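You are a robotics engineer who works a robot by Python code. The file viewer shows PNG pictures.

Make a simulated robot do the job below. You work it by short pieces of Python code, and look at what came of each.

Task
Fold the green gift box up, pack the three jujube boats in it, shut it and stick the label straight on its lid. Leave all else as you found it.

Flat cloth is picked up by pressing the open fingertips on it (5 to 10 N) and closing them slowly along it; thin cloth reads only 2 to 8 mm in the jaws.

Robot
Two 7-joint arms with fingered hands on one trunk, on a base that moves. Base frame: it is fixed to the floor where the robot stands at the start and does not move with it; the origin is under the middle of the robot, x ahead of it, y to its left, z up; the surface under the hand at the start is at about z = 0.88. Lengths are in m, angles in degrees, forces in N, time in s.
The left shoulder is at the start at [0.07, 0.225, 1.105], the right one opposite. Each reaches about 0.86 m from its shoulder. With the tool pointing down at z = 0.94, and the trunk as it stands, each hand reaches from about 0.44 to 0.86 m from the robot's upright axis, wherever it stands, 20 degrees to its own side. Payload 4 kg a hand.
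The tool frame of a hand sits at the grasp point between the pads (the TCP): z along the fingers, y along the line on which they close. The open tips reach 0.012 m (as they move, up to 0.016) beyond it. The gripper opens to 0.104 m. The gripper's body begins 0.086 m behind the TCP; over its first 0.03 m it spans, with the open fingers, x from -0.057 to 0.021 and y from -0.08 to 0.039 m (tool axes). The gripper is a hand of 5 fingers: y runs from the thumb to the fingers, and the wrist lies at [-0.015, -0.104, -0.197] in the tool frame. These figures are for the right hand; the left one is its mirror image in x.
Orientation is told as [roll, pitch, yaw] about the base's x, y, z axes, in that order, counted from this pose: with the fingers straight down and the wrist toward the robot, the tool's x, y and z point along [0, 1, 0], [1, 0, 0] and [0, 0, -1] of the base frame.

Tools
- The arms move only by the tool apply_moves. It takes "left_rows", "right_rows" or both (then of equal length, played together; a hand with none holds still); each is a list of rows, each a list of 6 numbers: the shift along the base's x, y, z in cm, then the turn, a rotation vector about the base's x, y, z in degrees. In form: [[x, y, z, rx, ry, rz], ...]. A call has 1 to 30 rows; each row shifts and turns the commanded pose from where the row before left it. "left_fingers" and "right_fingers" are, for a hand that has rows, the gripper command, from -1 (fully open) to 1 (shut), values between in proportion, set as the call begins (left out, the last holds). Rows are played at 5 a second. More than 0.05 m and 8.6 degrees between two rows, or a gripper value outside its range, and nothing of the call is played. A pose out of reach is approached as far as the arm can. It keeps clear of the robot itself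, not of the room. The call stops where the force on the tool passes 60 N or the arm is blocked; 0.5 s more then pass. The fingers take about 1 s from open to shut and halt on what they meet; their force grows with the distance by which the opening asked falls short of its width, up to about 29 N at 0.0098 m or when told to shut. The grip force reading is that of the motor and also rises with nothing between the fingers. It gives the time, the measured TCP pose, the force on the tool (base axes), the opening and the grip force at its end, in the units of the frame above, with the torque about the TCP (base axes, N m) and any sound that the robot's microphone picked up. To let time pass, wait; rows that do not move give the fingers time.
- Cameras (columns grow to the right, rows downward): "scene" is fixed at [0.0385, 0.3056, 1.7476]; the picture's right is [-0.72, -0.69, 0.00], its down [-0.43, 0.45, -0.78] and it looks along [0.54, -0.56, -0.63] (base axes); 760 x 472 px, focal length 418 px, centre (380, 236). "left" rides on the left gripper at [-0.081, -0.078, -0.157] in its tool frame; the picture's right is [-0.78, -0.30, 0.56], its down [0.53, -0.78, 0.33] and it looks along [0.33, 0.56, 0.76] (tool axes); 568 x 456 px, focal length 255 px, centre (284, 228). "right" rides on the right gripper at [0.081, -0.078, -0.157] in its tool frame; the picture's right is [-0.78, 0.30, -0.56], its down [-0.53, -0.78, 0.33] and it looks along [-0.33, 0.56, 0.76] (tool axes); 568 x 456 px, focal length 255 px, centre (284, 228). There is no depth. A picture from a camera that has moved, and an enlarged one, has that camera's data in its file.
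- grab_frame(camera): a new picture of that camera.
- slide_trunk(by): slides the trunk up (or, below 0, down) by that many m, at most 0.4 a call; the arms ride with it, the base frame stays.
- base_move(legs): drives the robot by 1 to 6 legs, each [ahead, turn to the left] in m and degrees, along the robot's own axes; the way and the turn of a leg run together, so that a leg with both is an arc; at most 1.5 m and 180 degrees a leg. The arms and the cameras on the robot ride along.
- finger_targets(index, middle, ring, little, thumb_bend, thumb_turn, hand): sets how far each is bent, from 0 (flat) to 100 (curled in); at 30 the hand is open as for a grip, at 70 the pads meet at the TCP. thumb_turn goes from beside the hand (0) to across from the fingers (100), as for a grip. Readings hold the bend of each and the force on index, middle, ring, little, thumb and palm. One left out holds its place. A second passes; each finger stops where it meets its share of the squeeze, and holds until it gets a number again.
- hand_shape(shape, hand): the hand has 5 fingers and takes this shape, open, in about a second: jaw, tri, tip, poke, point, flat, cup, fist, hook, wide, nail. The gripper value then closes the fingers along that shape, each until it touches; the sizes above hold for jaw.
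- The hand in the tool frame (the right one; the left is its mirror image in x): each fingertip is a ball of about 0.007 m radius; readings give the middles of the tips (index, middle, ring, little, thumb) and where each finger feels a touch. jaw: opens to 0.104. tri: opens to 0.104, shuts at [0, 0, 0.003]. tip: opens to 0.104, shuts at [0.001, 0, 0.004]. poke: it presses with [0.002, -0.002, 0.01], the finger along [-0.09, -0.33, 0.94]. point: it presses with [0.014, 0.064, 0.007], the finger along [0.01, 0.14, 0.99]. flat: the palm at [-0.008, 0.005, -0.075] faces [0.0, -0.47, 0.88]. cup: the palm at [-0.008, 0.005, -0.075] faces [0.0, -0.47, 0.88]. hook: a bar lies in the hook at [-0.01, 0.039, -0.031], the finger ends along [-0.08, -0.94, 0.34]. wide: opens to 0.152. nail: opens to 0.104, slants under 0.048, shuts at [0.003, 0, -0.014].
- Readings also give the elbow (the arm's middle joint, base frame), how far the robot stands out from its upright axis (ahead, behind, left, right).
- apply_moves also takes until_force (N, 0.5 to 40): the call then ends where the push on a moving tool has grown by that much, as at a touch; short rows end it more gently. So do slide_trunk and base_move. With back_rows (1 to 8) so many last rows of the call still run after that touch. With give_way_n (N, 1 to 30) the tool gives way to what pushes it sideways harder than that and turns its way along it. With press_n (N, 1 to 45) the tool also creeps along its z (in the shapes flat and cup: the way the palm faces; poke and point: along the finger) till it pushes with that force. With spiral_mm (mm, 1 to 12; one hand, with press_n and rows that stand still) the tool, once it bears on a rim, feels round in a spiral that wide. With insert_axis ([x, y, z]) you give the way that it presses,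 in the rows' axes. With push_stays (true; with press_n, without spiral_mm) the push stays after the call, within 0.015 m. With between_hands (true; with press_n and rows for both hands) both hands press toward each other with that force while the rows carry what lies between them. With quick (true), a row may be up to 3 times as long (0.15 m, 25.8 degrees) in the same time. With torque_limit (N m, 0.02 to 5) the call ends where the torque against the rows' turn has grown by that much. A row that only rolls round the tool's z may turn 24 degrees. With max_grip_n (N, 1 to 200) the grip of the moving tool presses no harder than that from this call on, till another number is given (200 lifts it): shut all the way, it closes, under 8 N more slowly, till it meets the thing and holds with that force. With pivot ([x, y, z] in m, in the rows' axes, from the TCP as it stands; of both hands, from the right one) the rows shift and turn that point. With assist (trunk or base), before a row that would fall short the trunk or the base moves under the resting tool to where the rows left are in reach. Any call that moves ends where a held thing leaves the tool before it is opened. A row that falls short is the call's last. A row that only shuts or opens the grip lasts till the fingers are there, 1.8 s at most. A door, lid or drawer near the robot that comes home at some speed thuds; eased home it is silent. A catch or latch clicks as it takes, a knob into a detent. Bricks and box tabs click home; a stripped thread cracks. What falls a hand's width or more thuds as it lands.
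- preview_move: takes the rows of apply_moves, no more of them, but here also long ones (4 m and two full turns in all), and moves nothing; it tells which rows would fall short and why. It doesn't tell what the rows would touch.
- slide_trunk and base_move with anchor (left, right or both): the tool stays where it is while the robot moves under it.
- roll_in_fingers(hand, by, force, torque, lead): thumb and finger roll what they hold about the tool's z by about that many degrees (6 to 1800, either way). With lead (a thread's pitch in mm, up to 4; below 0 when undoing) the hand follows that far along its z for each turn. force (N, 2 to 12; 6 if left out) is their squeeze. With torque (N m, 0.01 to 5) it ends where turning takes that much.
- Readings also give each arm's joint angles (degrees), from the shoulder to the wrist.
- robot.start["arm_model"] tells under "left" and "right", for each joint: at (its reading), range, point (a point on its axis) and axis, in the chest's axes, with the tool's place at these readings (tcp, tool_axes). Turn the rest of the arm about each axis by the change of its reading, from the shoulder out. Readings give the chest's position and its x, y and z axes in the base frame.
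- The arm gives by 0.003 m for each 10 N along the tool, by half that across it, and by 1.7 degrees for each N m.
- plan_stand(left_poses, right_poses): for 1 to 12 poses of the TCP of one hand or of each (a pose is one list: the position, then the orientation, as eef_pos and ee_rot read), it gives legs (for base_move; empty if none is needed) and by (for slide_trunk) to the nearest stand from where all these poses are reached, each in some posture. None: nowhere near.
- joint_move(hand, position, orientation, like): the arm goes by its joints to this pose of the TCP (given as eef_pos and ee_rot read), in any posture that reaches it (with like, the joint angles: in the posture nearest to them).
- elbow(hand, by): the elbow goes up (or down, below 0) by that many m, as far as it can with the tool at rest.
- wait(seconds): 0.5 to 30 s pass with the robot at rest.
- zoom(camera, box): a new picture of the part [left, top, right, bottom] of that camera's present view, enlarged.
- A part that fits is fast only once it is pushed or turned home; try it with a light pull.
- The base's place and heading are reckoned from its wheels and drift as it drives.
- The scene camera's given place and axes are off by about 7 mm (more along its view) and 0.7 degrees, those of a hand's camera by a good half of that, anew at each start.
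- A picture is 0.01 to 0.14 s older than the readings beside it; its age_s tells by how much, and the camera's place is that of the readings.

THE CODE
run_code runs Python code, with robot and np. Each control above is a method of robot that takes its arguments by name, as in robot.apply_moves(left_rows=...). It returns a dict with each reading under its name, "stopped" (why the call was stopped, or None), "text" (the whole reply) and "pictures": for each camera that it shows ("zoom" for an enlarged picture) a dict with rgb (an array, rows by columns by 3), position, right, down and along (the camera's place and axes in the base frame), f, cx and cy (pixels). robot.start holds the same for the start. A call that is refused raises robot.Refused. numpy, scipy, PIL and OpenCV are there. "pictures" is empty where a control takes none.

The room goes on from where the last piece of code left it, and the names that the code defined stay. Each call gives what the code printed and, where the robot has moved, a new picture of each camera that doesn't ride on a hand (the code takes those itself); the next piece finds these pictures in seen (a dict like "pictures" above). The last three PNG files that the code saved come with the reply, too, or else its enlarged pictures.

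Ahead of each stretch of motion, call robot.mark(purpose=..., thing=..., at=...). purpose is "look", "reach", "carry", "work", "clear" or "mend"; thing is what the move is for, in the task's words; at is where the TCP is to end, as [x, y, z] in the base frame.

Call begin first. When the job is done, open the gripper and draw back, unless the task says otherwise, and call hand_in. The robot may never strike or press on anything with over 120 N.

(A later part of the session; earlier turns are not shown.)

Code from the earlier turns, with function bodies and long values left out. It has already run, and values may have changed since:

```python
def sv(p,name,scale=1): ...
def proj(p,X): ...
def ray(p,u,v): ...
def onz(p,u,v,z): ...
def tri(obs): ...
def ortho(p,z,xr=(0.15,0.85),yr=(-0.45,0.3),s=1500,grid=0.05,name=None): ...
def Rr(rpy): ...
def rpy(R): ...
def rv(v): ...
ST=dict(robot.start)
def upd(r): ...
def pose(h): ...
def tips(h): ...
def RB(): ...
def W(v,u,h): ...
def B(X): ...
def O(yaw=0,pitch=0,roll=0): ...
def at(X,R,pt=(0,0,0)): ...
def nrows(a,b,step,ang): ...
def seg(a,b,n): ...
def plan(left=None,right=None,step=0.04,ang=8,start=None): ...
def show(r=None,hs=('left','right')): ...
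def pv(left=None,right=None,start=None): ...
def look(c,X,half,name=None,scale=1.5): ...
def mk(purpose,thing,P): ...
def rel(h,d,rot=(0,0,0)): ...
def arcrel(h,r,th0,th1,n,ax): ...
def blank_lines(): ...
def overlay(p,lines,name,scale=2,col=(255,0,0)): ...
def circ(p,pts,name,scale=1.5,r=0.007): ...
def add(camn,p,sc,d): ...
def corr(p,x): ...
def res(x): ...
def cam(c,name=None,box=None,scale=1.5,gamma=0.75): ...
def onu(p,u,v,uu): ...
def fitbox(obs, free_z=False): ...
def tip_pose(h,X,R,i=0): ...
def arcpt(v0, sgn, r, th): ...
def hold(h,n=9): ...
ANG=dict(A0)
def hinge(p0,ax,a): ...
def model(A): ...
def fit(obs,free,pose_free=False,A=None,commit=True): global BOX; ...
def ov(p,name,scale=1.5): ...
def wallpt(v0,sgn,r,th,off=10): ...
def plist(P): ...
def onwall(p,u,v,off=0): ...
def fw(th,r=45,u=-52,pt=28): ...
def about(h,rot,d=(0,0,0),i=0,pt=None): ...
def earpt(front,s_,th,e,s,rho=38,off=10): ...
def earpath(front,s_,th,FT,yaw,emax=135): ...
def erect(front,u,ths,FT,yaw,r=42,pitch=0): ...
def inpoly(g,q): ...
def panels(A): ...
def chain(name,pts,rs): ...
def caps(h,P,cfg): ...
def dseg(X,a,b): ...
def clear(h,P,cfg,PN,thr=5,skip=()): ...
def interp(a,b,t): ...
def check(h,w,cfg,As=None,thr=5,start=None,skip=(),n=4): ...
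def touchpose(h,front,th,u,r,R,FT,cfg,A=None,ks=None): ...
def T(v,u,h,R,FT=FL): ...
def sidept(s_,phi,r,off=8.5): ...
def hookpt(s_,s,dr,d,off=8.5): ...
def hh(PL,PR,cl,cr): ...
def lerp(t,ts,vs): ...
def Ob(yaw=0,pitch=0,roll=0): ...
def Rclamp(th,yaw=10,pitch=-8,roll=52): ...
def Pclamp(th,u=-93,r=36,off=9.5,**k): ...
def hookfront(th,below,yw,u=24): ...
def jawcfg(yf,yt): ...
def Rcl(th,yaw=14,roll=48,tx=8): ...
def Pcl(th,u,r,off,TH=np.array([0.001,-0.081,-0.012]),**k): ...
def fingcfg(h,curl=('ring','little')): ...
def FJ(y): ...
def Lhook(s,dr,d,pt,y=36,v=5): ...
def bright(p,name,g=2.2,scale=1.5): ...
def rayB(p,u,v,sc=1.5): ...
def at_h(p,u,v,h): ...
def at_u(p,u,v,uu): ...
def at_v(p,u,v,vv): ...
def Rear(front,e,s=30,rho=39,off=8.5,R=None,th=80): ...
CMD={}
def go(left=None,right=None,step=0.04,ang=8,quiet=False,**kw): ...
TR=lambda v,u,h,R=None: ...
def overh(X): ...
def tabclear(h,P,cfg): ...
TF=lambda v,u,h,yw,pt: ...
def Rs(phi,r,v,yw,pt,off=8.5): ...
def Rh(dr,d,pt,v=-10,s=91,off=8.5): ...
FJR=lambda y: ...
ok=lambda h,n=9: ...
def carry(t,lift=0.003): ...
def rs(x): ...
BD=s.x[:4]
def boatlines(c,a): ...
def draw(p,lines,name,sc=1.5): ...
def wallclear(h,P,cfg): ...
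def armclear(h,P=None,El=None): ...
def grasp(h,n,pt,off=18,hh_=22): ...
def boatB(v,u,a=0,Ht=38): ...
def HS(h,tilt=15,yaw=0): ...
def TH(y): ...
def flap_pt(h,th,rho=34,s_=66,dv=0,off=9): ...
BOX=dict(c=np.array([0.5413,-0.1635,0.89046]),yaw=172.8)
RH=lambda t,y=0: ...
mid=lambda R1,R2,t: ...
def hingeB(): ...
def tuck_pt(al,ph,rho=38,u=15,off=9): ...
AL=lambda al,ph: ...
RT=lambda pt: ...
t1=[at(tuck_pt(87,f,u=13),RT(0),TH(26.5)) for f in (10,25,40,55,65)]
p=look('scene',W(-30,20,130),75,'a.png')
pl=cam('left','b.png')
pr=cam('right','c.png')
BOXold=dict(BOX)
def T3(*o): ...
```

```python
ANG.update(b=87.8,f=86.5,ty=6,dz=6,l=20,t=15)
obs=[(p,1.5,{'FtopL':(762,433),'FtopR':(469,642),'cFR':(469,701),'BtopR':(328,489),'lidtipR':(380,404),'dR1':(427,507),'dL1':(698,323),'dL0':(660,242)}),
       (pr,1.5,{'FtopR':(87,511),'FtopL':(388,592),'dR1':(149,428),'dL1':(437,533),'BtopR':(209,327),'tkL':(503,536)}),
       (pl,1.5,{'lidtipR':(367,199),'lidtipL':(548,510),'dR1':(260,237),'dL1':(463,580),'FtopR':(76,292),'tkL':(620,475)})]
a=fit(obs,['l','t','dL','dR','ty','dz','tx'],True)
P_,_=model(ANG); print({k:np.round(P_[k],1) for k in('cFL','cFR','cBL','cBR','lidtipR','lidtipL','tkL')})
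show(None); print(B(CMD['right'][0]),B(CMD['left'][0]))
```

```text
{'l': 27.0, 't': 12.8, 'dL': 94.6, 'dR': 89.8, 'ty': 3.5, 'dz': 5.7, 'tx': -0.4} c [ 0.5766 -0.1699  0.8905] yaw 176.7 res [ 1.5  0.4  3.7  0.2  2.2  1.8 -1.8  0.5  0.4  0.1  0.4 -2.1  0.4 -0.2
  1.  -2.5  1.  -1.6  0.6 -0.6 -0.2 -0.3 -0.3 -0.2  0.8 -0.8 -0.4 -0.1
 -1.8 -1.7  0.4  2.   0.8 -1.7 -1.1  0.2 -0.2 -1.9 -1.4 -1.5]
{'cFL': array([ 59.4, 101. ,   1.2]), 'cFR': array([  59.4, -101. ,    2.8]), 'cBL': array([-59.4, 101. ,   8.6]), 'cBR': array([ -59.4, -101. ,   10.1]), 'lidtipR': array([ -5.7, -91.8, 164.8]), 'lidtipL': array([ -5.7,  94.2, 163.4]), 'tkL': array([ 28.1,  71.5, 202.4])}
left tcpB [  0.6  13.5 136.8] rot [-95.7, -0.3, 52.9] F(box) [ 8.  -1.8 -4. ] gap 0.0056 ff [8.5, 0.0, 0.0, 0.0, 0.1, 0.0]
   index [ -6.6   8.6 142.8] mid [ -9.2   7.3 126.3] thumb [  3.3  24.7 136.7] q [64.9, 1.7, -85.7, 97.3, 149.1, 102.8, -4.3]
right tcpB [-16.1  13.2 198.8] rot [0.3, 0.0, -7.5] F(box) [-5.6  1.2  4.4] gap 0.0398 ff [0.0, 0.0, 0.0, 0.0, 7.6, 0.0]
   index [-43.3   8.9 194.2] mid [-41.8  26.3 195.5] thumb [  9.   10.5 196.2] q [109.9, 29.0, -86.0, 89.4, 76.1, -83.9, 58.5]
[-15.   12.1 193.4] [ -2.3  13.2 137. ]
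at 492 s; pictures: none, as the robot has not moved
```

```python
def Tcmd(C,gam,rho,off=3.5,u=12,pt=0):
    g=np.radians(gam); q=np.array(C)+rho*np.array([np.cos(g),np.sin(g)])+off*np.array([-np.sin(g),np.cos(g)])
    return at(W(q[0],u,q[1]),rv(RB()@[0,pt,0])@CMDR,TH(26.5))
CMDR=CMD['right'][1].copy()
w=[Tcmd((-6.5,163),38,32.5),Tcmd((-7.5,162),27,32)]
print([B(x[0]) for x in w])
mk('work','tuck of the gift box lid',w[-1])
r=go(right=w,step=0.004)
show(None,['left'])
p=look('scene',W(0,0,110),75,'a.png'); pl=cam('left','b.png'); pr=cam('right','c.png')
```

```text
[array([-10.5,  13.9, 188.8]), array([ -8. ,  13.9, 182.6])]
stopped: None t 493.8
  > right joints allow a turn about the tool's z of: [110.0, -120.0]
right tcpB [ -7.5  14.6 187. ] rot [0.3, 0.1, -7.4] F(box) [-2.8  1.5  4.4] gap 0.0451 ff [0.1, 0.1, 0.1, 0.1, 3.5, 0.0]
   index [-34.7  10.3 182.3] mid [-33.2  27.6 183.6] thumb [ 26.5  13.1 182.6] q [109.0, 30.4, -86.3, 92.5, 75.3, -83.7, 60.2]
left tcpB [ -0.8  14.9 137.3] rot [-95.8, -0.3, 52.9] F(box) [ 3.1 -0.1 -2.6] gap 0.0053 ff [3.2, 0.0, 0.0, 0.1, 0.1, 0.0]
   index [-13.    6.1 144.4] mid [-10.6   8.6 126.8] thumb [  1.9  26.1 137.2] q [65.0, 1.6, -85.6, 97.1, 149.1, 102.6, -4.3]
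at 494 s; pictures: scene, a.png, b.png, c.png
```

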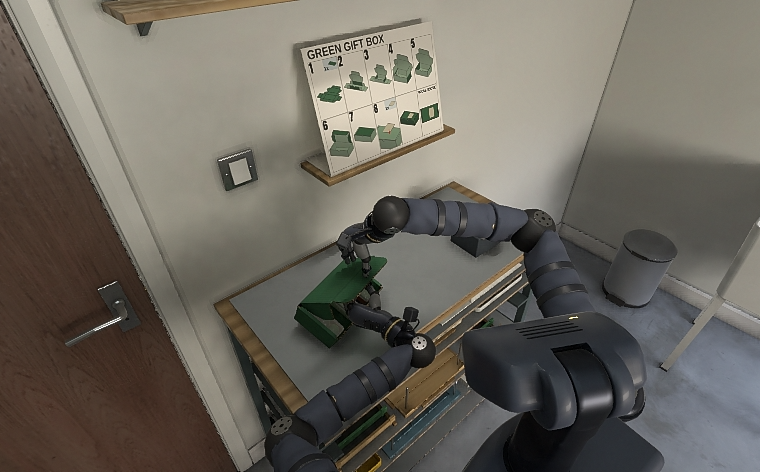

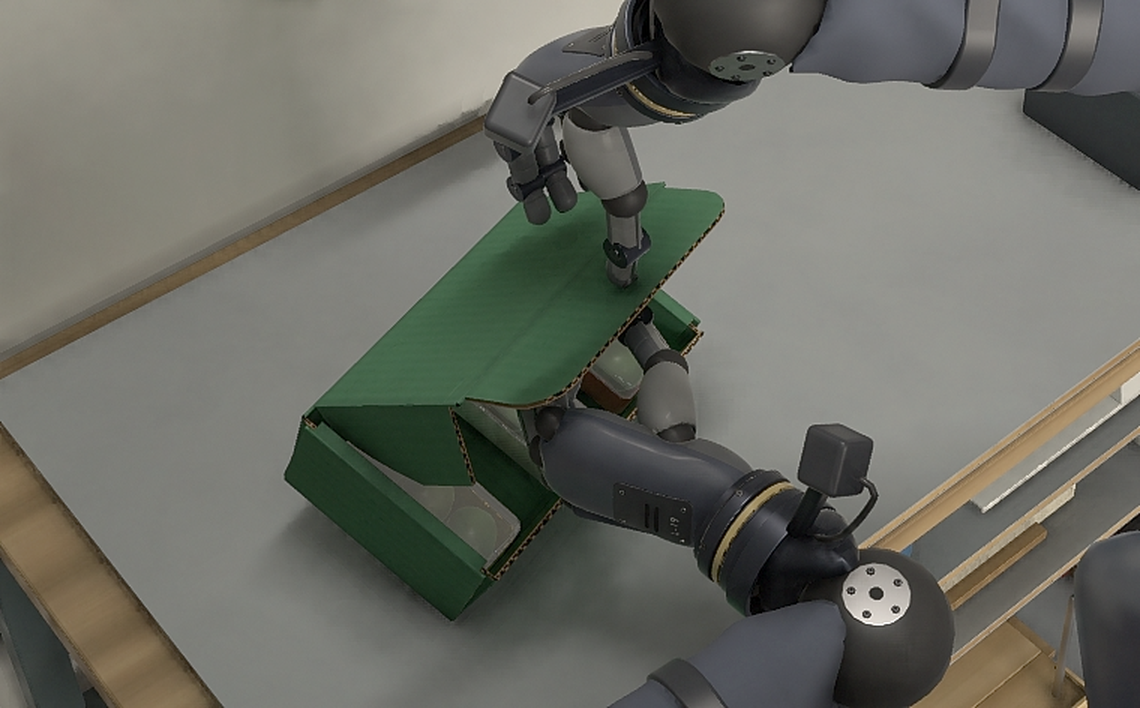

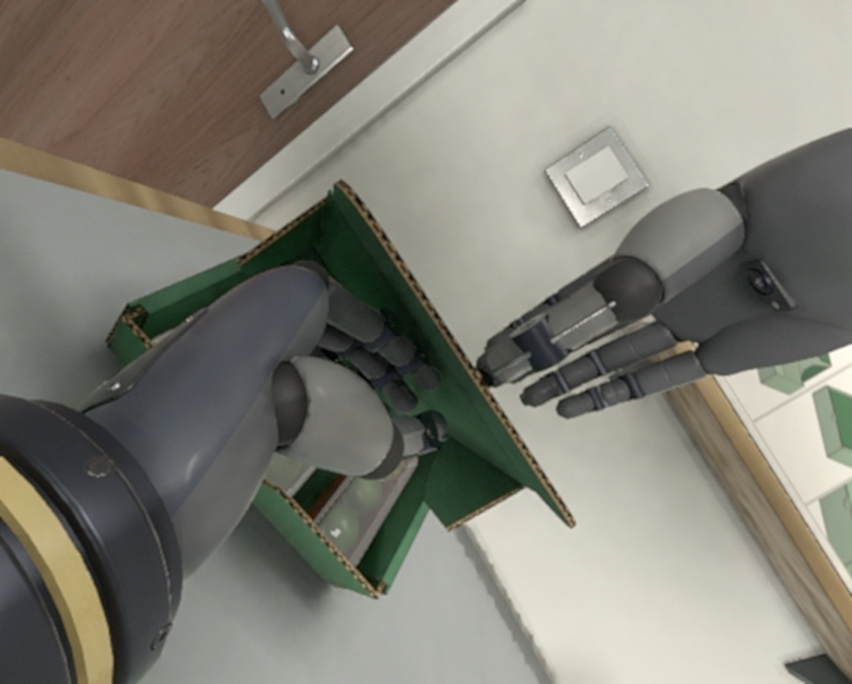

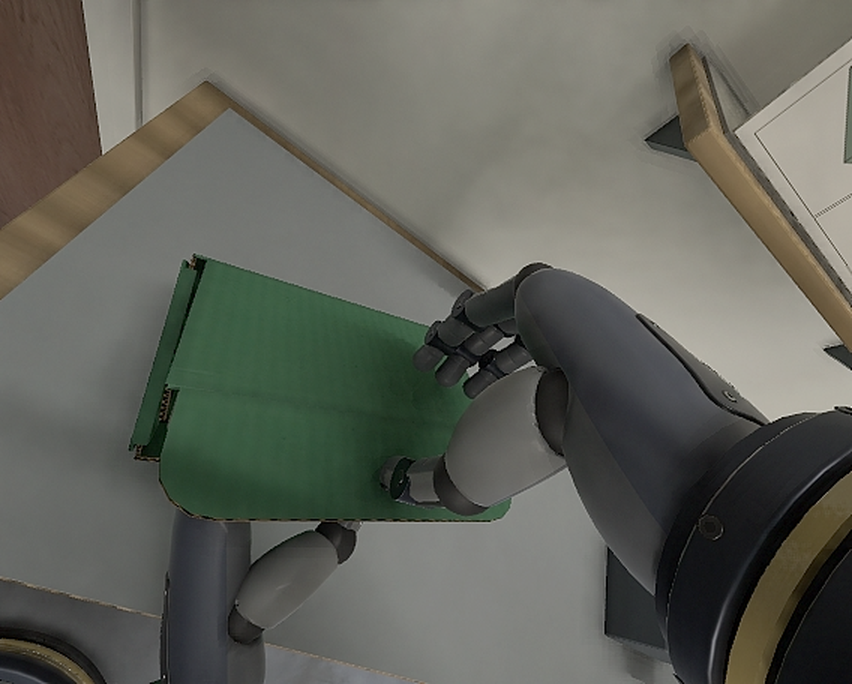

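```python
BOX1=dict(BOX)
obs=[(p,1.5,{'FtopL':(702,333),'FtopR':(492,579),'cFR':(453,620),'BtopR':(306,415),'cBR':(286,479),'lidtipR':(456,405),'dR1':(473,483),'lidtipL':(663,183)}),
       (pr,1.5,{'FtopR':(136,457),'BtopR':(196,257),'lidtipR':(167,385)}),
       (pl,1.5,{'dL1':(449,528),'FtopR':(128,308),'FtopL':(377,596),'dR1':(241,262)})]
A=dict(ANG); A.update(ty=22,dz=22)
a=fit(obs,['l','dL','dR','ty','dz','tx'],True,A=A)
P_,_=model(ANG); print({k:np.round(P_[k],1) for k in('cFL','cFR','cBL','cBR','lidtipR','lidtipL','tkL')})
show(None); print(B(CMD['right'][0]),B(CMD['left'][0]))
print('tk',T3((pr,200,518),(p,553,399)),T3((pr,494,518),(p,724,208)))
print(ST['right_touch'],ST['left_touch'])
ov(p,'a.png'); p2=look('scene',W(0,-40,70),45,'b.png'); pl2=look('left',W(40,20,40),90,'c.png')
```

```text
{'l': 37.2, 'dL': 95.1, 'dR': 91.5, 'ty': 24.0, 'dz': 23.7, 'tx': -0.4} c [ 0.639  -0.157   0.8905] yaw 192.1 res [-0.5 -0.6  0.9 -0.8  2.8 -0.7 -0.7  2.2 -0.4 -3.   0.  -0.8  0.2 -0.8
  0.5  0.  -0.6 -1.4 -1.4 -0.8 -0.5 -1.3 -1.5  0.6 -0.9  2.8 -0.2  0.8
 -0.6 -0.2]
{'cFL': array([ 54.2, 100.9,  -1.1]), 'cFR': array([  54.5, -101.1,    0.2]), 'cBL': array([-54.5, 101.1,  47.2]), 'cBR': array([ -54.2, -100.9,   48.5]), 'lidtipR': array([ 61.7, -92. , 158.9]), 'lidtipL': array([ 61.5,  94. , 157.7]), 'tkL': array([110.4,  71.1, 174. ])}
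left tcpB [ 67.   14.1 137.3] rot [-95.8, -0.3, 52.9] F(box) [ 3.  -0.9 -2.6] gap 0.0053 ff [3.2, 0.0, 0.0, 0.1, 0.1, 0.0]
   index [ 52.9   8.9 144.4] mid [ 55.8  10.7 126.8] thumb [ 72.5  24.2 137.2] q [65.0, 1.6, -85.6, 97.1, 149.1, 102.6, -4.3]
right tcpB [ 60.5  15.6 187. ] rot [0.3, 0.1, -7.4] F(box) [-2.3  2.2  4.4] gap 0.0451 ff [0.1, 0.1, 0.1, 0.1, 3.5, 0.0]
   index [ 33.1  18.7 182.3] mid [ 39.1  35.  183.6] thumb [ 92.8   5.1 182.6] q [109.0, 30.4, -86.3, 92.5, 75.3, -83.7, 60.2]
[ 59.8  15.  182.6] [ 65.1  12.9 137. ]
tk (array([109. , -71.7, 170.6]), [(np.float64(-4.4), np.float64(-6.4)), (np.float64(6.0), np.float64(-1.2))]) (array([110.5,  72.2, 176.5]), [(np.float64(2.6), np.float64(0.2)), (np.float64(-1.1), np.float64(2.4))])
[None, None, None, None, [-0.0049, -0.0367, 0.0126]] [[-0.0098, 0.0156, 0.013], None, None, None, None]
at 494 s; pictures: a.png, b.png, c.png
```

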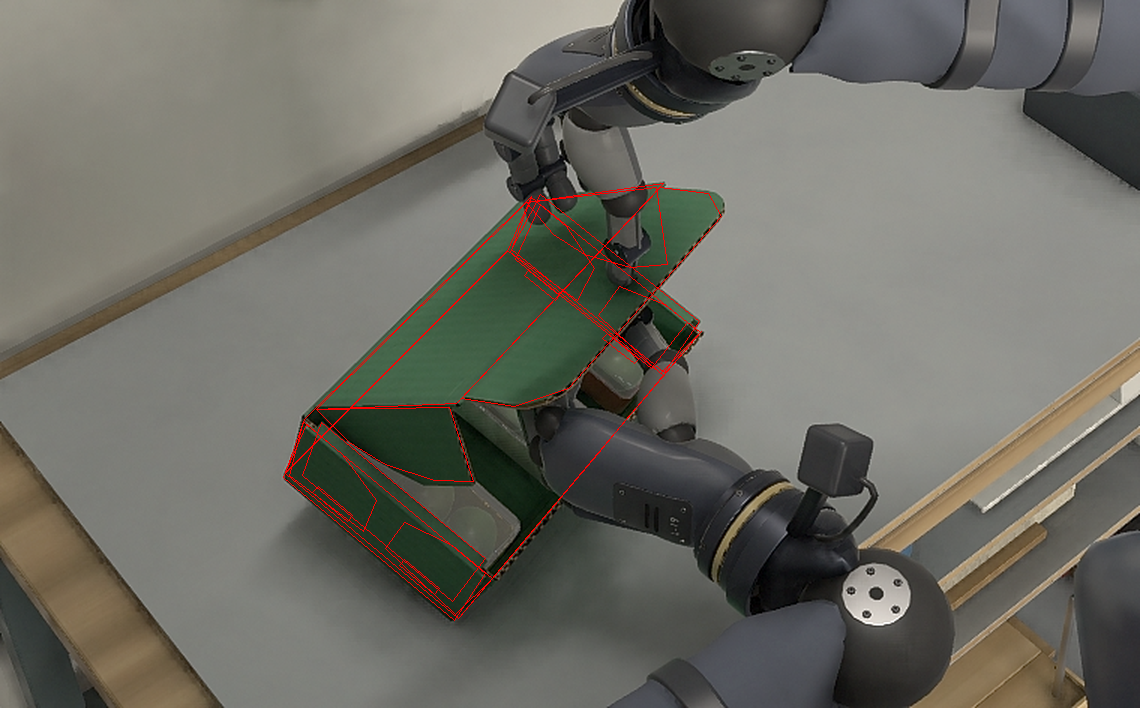

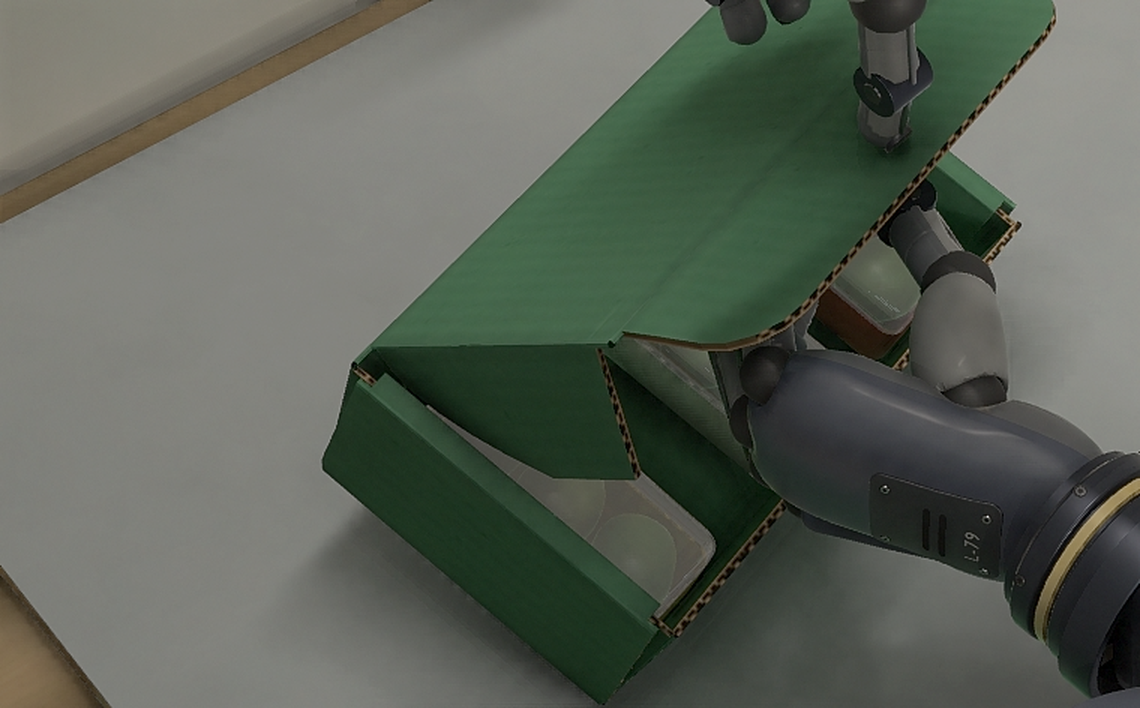

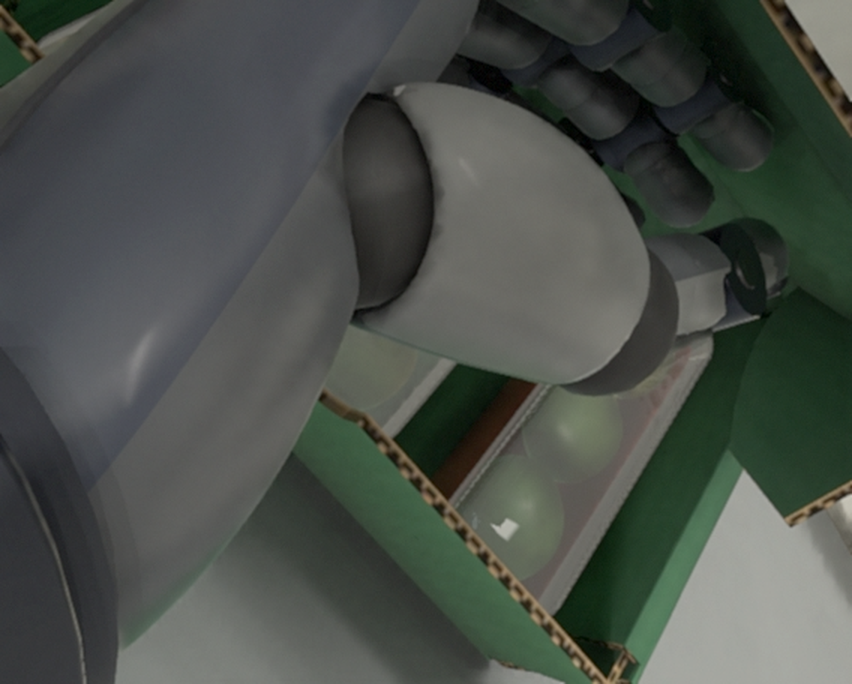

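```python
E=W(55,0,-2); uax=RB()[:,1]
def swing(h,i,deg):
    t=tips(h)[i]; Q=rv(-deg*uax); d=E+Q@(t-E)-t
    return (CMD[h][0]+d,CMD[h][1])
degs=[4,8,12,16,20,23,25]
wl=[swing('left',0,d) for d in degs]; wr=[swing('right',4,d) for d in degs]
print(B(wl[-1][0]),B(wr[-1][0]))
check('left',wl,jawcfg(11,12),As=[{'ty':24-min(d,24),'dz':23.7*(1-min(d,24)/24)} for d in degs],thr=6,n=1)
rows=plan(wl,wr,step=10,ang=170); r=robot.preview_move(**rows); print(r['text'].split('\n')[0]); print(ST['left_elbow'])
```

```text
[  3.4  12.9 122.4] [-21.8  15.  181.3]
0 {'index-lid': -0.9, 'index-tuck': 5.4}
1 {'palm-dR': 4.7, 'index-lid': -1.9}
2 {'palm-dR': 1.5, 'index-lid': -2.6}
3 {'palm-dR': -1.1, 'index-lid': -3.2}
4 {'palm-dR': -3.1, 'palm-front': 2.7, 'index-lid': -3.6, 'mid-lid': 5.7}
5 {'palm-dR': -4.0, 'palm-front': -0.4, 'index-lid': -3.9, 'mid-lid': 4.7}
6 {'palm-dR': -4.9, 'palm-front': -2.5, 'index-lid': -5.4, 'mid-lid': 3.2}
every row is in reach
[0.4143, 0.1557, 0.9666]
at 494 s; pictures: scene
```

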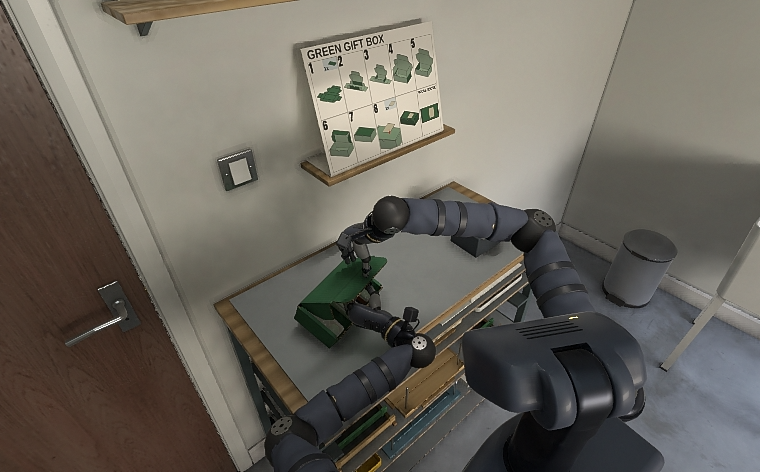

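```python
tl=tips('left')[0]; pc,Rc=CMD['left']; offl=Rc.T@(tl-pc)
def swingL(deg):
    k=min(deg/20,1); Q=rv(-deg*uax); t=E+Q@(tl-E)+RB()@np.array([1.5,0,-1.0])/1000*k
    R=rv([0,0,9*k])@rv(Rc[:,1]*(8*k)*sg)@Rc
    return at(t,R,offl)
for sg in (1,-1):
    R=swingL(25)[1]; print(sg,np.round(RB().T@R[:,2],2))
    if (RB().T@R[:,2])[2]<0.05: break
wl=[swingL(d) for d in degs]
check('left',wl,jawcfg(11,12),As=[{'ty':24-min(d,24),'dz':23.7*(1-min(d,24)/24)} for d in degs],thr=6,n=1)
rows=plan(wl,wr,step=10,ang=170); r=robot.preview_move(**rows); print(r['text'].split('\n')[0])
if r['text'].startswith('every'):
    mk('mend','green gift box (set it flat again)',wr[-1])
    r=go(left=wl,right=wr,step=0.008)
p=look('scene',W(0,0,90),75,'a.png'); pl=cam('left','b.png'); pr=cam('right','c.png')
```

```text
1 [-0.76  0.65 -0.03]
0 {'index-lid': -0.4, 'index-tuck': 4.4}
1 {'index-lid': -0.9, 'index-tuck': 4.1}
2 {'index-lid': -1.2, 'index-tuck': 4.0}
3 {'index-lid': -1.3, 'index-tuck': 4.2}
4 {'index-lid': -1.1, 'index-tuck': 4.8}
5 {'index-lid': -1.2, 'index-tuck': 5.4}
6 {'index-lid': -2.7, 'index-tuck': 5.6}
every row is in reach
stopped: None t 497.1
  > left joints allow a turn about the tool's z of: [230.0, -60.0]
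  > right joints allow a turn about the tool's z of: [70.0, -80.0]
left tcpB [  3.5  13.4 122.7] rot [-88.1, -0.1, 61.9] F(box) [-0.4  0.3  0.9] gap 0.0063 ff [0.0, 0.0, 0.1, 0.0, 0.0, 0.1]
   index [ -7.9   7.9 128.4] mid [ -5.8   7.4 111.6] thumb [  7.5  24.2 122.1] q [62.6, -1.7, -76.8, 85.2, 150.7, 100.1, -11.2]
right tcpB [-22.6  14.8 182.6] rot [0.0, -0.1, -7.4] F(box) [-1.2  0.4  0.5] gap 0.0397 ff [0.1, 0.1, 0.1, 0.1, 1.5, 0.1]
   index [-49.9  17.9 178. ] mid [-43.9  34.3 179.4] thumb [  3.8   5.3 179.1] q [106.6, 18.2, -87.1, 70.0, 73.8, -78.9, 50.4]
at 497 s; pictures: scene, a.png, b.png, c.png
```

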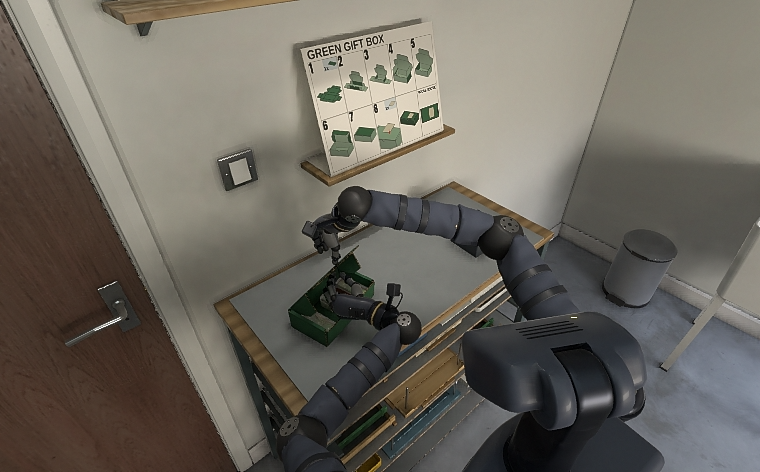

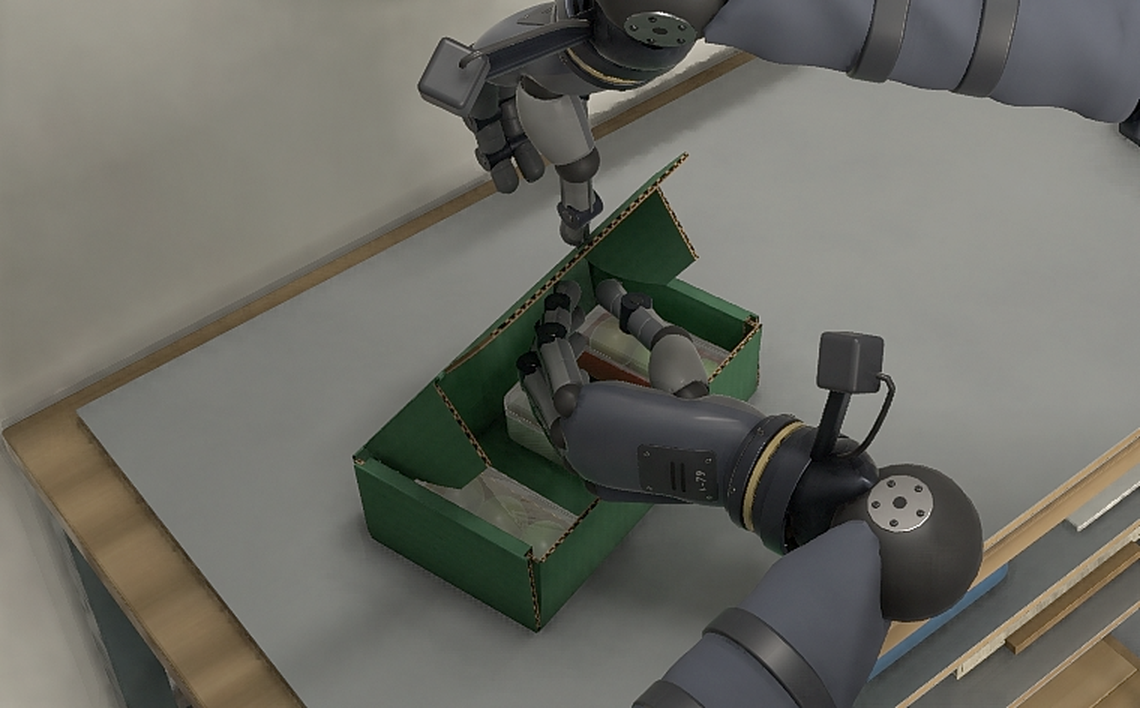

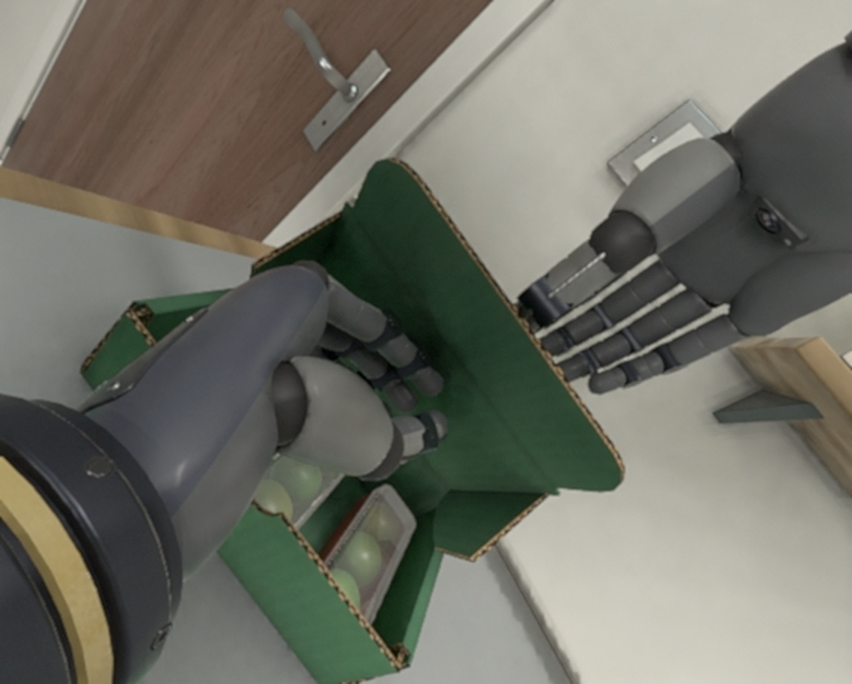

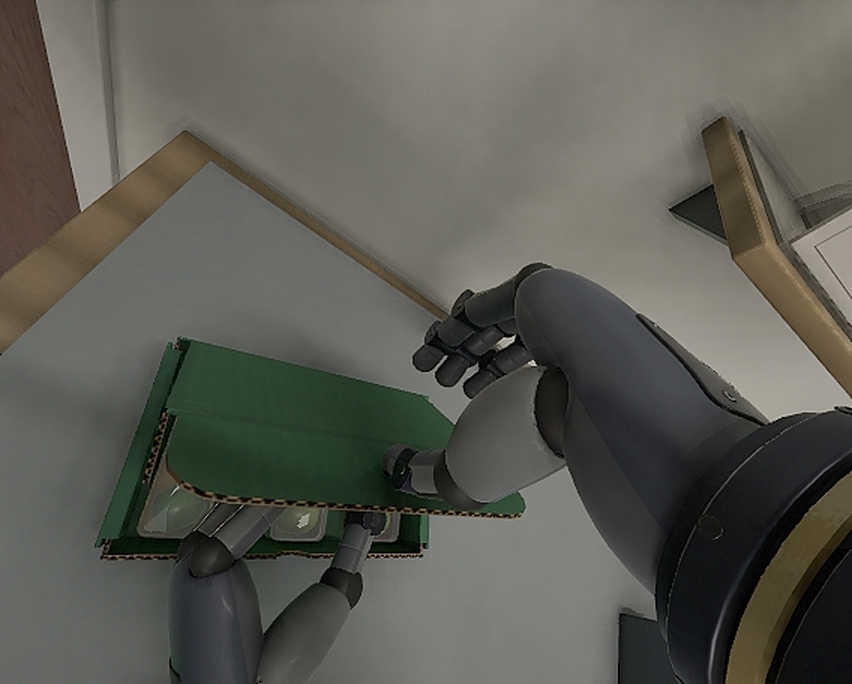

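```python
obs=[(p,1.5,{'FtopL':(759,324),'FtopR':(535,563),'cFR':(537,629),'BtopR':(356,457),'cBR':(371,536),'lidtipR':(437,380),'dR1':(489,467),'dL1':(696,259),'dL0':(659,190)}),
       (pr,1.5,{'FtopR':(103,557),'FtopL':(423,556),'BtopR':(180,339),'lidtipR':(166,411),'dR1':(146,482),'tkR':(205,497),'tkL':(497,515)}),
       (pl,1.5,{'dL1':(473,559),'FtopR':(130,306),'FtopL':(402,668),'dR1':(255,268),'lidtipL':(556,492),'lidtipR':(352,203)})]
A=dict(ANG); A.update(ty=0,dz=0,tx=0)
a=fit(obs,['l','t','dL','dR','f','b','ty','dz'],True,A=A,commit=False)
a=fit(obs,['l','t','dL','dR','f','b'],True,A=A)
show(None); ov(p,'a.png'); ov(pr,'c.png'); print(ST['left_elbow'],ST['right_elbow'])
```

```text
{'l': 37.5, 't': 5.2, 'dL': 93.4, 'dR': 92.5, 'f': 84.2, 'b': 89.6, 'ty': -1.5, 'dz': 0.9} c [ 0.6505 -0.1567  0.8905] yaw 190.2 res [ 0.8 -0.4  1.5 -1.9  1.6 -1.6 -0.7  1.6  0.2 -2.2 -0.4  0.3 -0.3 -1.4
  0.4 -0.1 -1.3 -3.8 -0.8 -1.8 -0.4 -0.5 -0.6  0.3 -0.8 -0.6  1.  -1.2
  2.8  0.   7.2  1.7 -2.1  0.2 -0.6  0.1 -2.1 -0.3 -1.2 -1.5 -1.1  1.8
 -5.5 -0.4]
{'l': 37.7, 't': 4.4, 'dL': 93.7, 'dR': 92.3, 'f': 86.1, 'b': 88.2} c [ 0.6508 -0.1568  0.8905] yaw 190.2 res [ 0.3  1.   1.3 -0.7  1.8 -0.3 -0.8  1.1  0.  -2.8 -0.1  0.1 -0.3 -1.5
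  0.4 -0.3 -1.  -4.1 -0.1 -2.7 -1.6 -1.5 -0.3  0.1 -0.7 -0.4  0.9 -1.1
  3.1 -0.   7.8  1.7 -2.   0.1 -1.   1.6 -3.6 -0.2 -1.2 -1.6 -0.6  2.
 -5.3 -0.5]
left tcpB [ 14.7  11.6 122.7] rot [-88.1, -0.1, 61.9] F(box) [-0.5  0.3  0.9] gap 0.0063 ff [0.0, 0.0, 0.1, 0.0, 0.0, 0.1]
   index [  3.4   5.7 128.4] mid [  5.5   5.3 111.6] thumb [ 18.2  22.5 122.1] q [62.6, -1.7, -76.8, 85.2, 150.7, 100.1, -11.2]
right tcpB [-11.5  12.1 182.6] rot [0.0, -0.1, -7.4] F(box) [-1.2  0.3  0.5] gap 0.0397 ff [0.1, 0.1, 0.1, 0.1, 1.5, 0.1]
   index [-38.9  14.3 178. ] mid [-33.4  30.8 179.4] thumb [ 15.2   3.5 179.1] q [106.6, 18.2, -87.1, 70.0, 73.8, -78.9, 50.4]
[0.4037, 0.1389, 0.9601] [0.3239, -0.3627, 1.2006]
at 497 s; pictures: a.png, c.png
```

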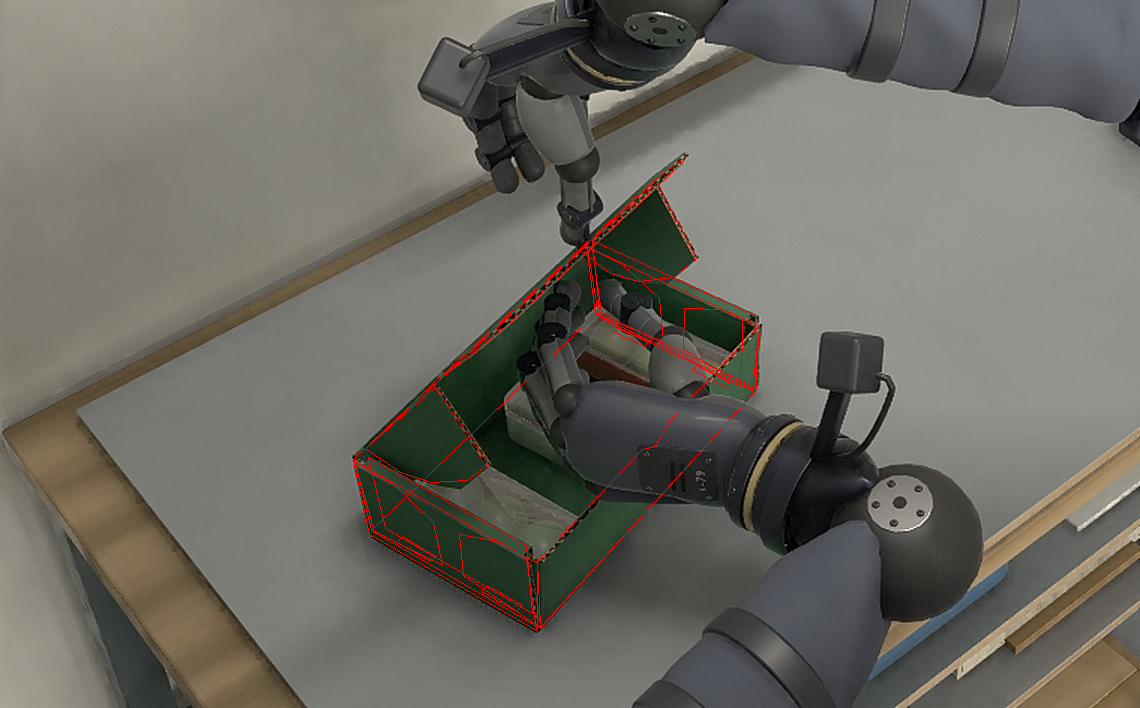

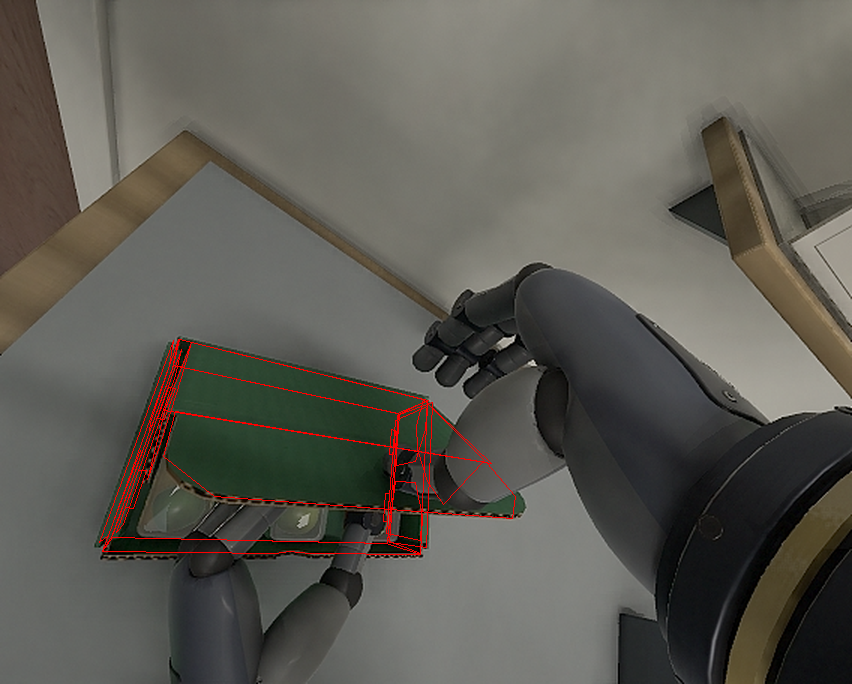

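```python
pz=look('right',W(30,0,35),95,'a.png'); pl2=look('left',W(0,60,35),70,'b.png'); p2=look('scene',W(0,0,50),45,'c.png')
```

```text
at 497 s; pictures: a.png, b.png, c.png
```

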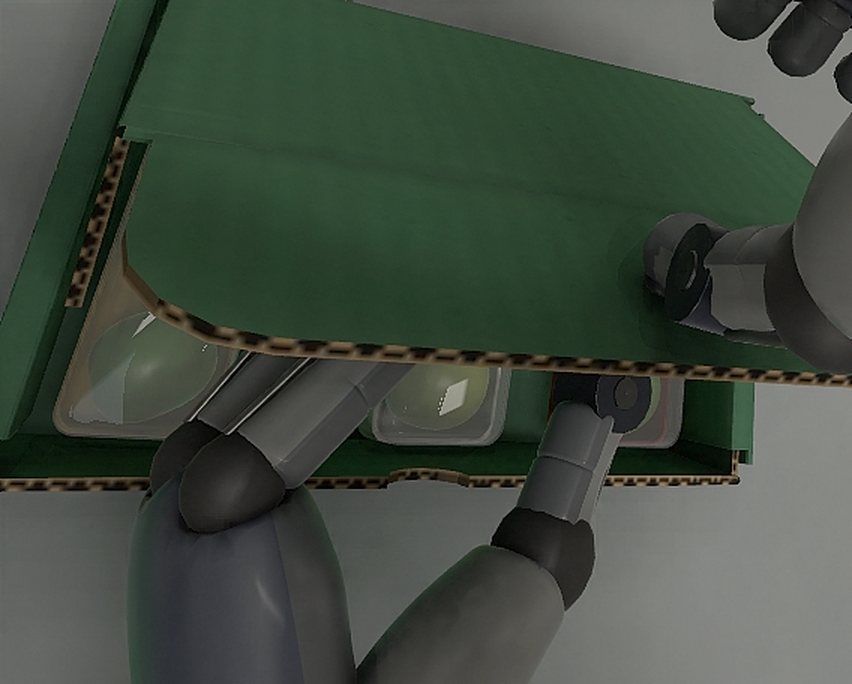

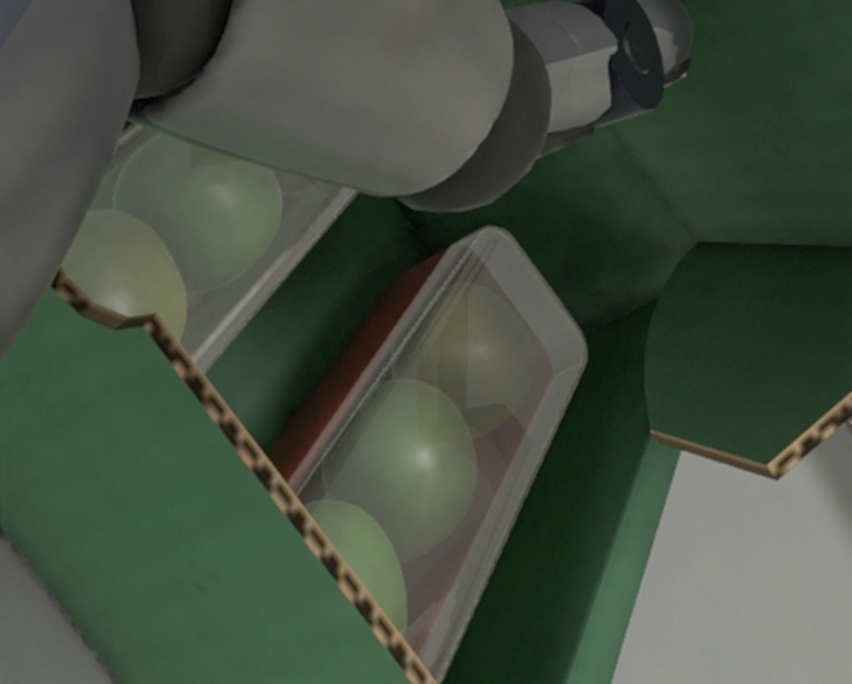

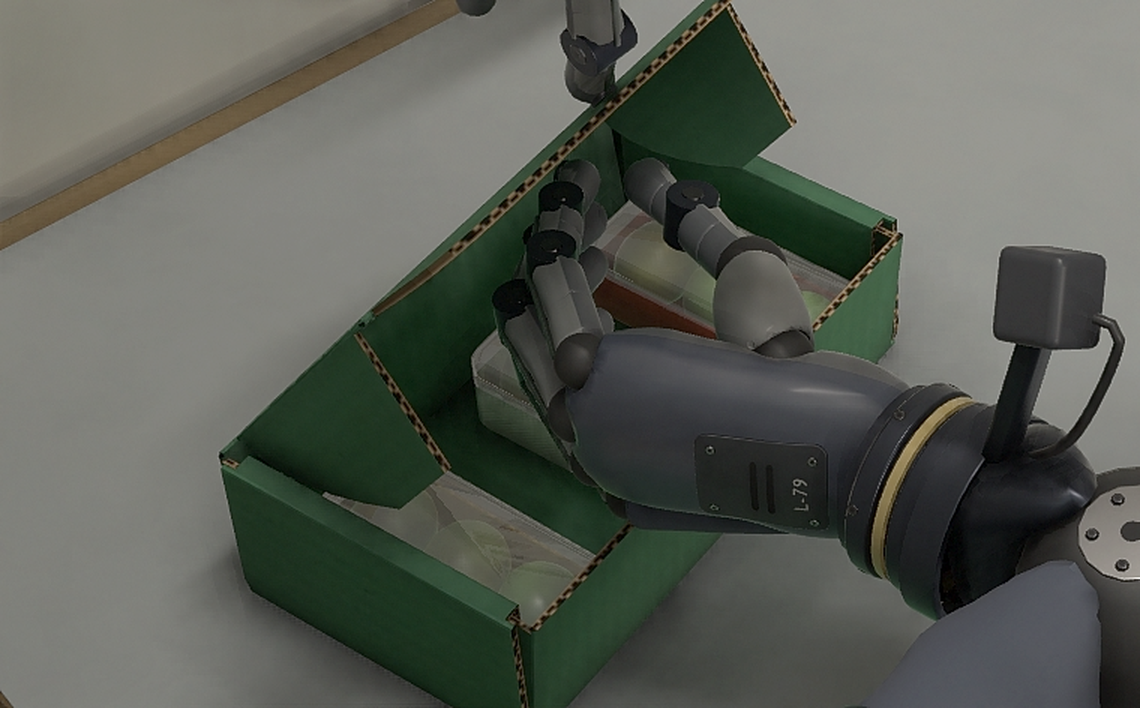

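```python
print('yellow',at_h(pz,100,437,33),at_h(pz,53,415,33),'white',at_h(pz,440,445,33),at_h(pz,503,420,33),at_h(pz,372,425,33),'red',at_h(pz,645,448,33),at_h(pz,682,425,33))
print('red side',at_h(pl2,586,360,33),at_h(pl2,445,680,33),'wall',at_h(pl2,647,425,60),at_h(pl2,568,680,60))
print('front top',at_h(pz,100,485,57),at_h(pz,640,481,57))
H0=hingeB(); print(H0)
Eo=np.array([59.5+57*np.cos(np.radians(ANG['f']))+1.5,57.0])
for al in (1,2,3,5,7,9,12,15,18,21,24,26,28):
    C=H0+110.5*np.array([np.cos(np.radians(al)),np.sin(np.radians(al))]); d=Eo-C; L=np.linalg.norm(d)
    gam=np.degrees(np.arctan2(d[1],d[0])+np.arcsin(1.5/L)); print(al,np.round(C,1),'gam',round(gam,1),'phi',round(al-gam,1),'rho_f',round(L,1))
```

```text
yellow [ 57.3 -77.6  33. ] [ 52.7 -89.   33. ] white [57.4  9.7 33. ] [50.  28.2 33. ] [ 52.6 -11.3  33. ] red [56.8 79.4 33. ] [49.5 93.2 33. ]
red side [-37.9  94.3  33. ] [39.4 95.  33. ] wall [-6.6 95.9 60. ] [44.8 98.1 60. ]
front top [ 65.9 -75.5  57. ] [64.6 65.6 57. ]
[-61.30778783  57.47157474]
1 [49.2 59.4] gam -3.3 phi 4.3 rho_f 15.8
2 [49.1 61.3] gam -10.1 phi 12.1 rho_f 16.3
3 [49.  63.3] gam -16.5 phi 19.5 rho_f 17.0
5 [48.8 67.1] gam -27.6 phi 32.6 rho_f 19.0
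7 [48.4 70.9] gam -36.3 phi 43.3 rho_f 21.6
9 [47.8 74.8] gam -42.7 phi 51.7 rho_f 24.6
12 [46.8 80.4] gam -49.5 phi 61.5 rho_f 29.6
15 [45.4 86.1] gam -53.8 phi 68.8 rho_f 35.0
18 [43.8 91.6] gam -56.6 phi 74.6 rho_f 40.5
21 [41.9 97.1] gam -58.3 phi 79.3 rho_f 46.2
24 [ 39.6 102.4] gam -59.3 phi 83.3 rho_f 51.9
26 [ 38.  105.9] gam -59.7 phi 85.7 rho_f 55.8
28 [ 36.3 109.3] gam -59.9 phi 87.9 rho_f 59.6
at 497 s; pictures: none, as the robot has not moved
```

```python
print(B(pz['position']),B(pl2['position']),BD)
print('red backleft',T3((pl2,492,227),(p2,632,203)))
bl=boatB(9,74,0,37)+boatB(9,9,0,37)+boatB(9,-69,0,37)
draw(pz,bl,'a.png'); draw(pl2,bl,'b.png'); draw(p2,bl,'c.png')
```

```text
[ 41.1 -88.1 342.1] [188.6 -14.3 210.5] [98.5        38.         20.76415356 33.        ]
red backleft (array([-15.6,  54.1,  58.4]), [(np.float64(24.3), np.float64(-1.0)), (np.float64(-0.1), np.float64(13.9))])
at 497 s; pictures: a.png, b.png, c.png
```

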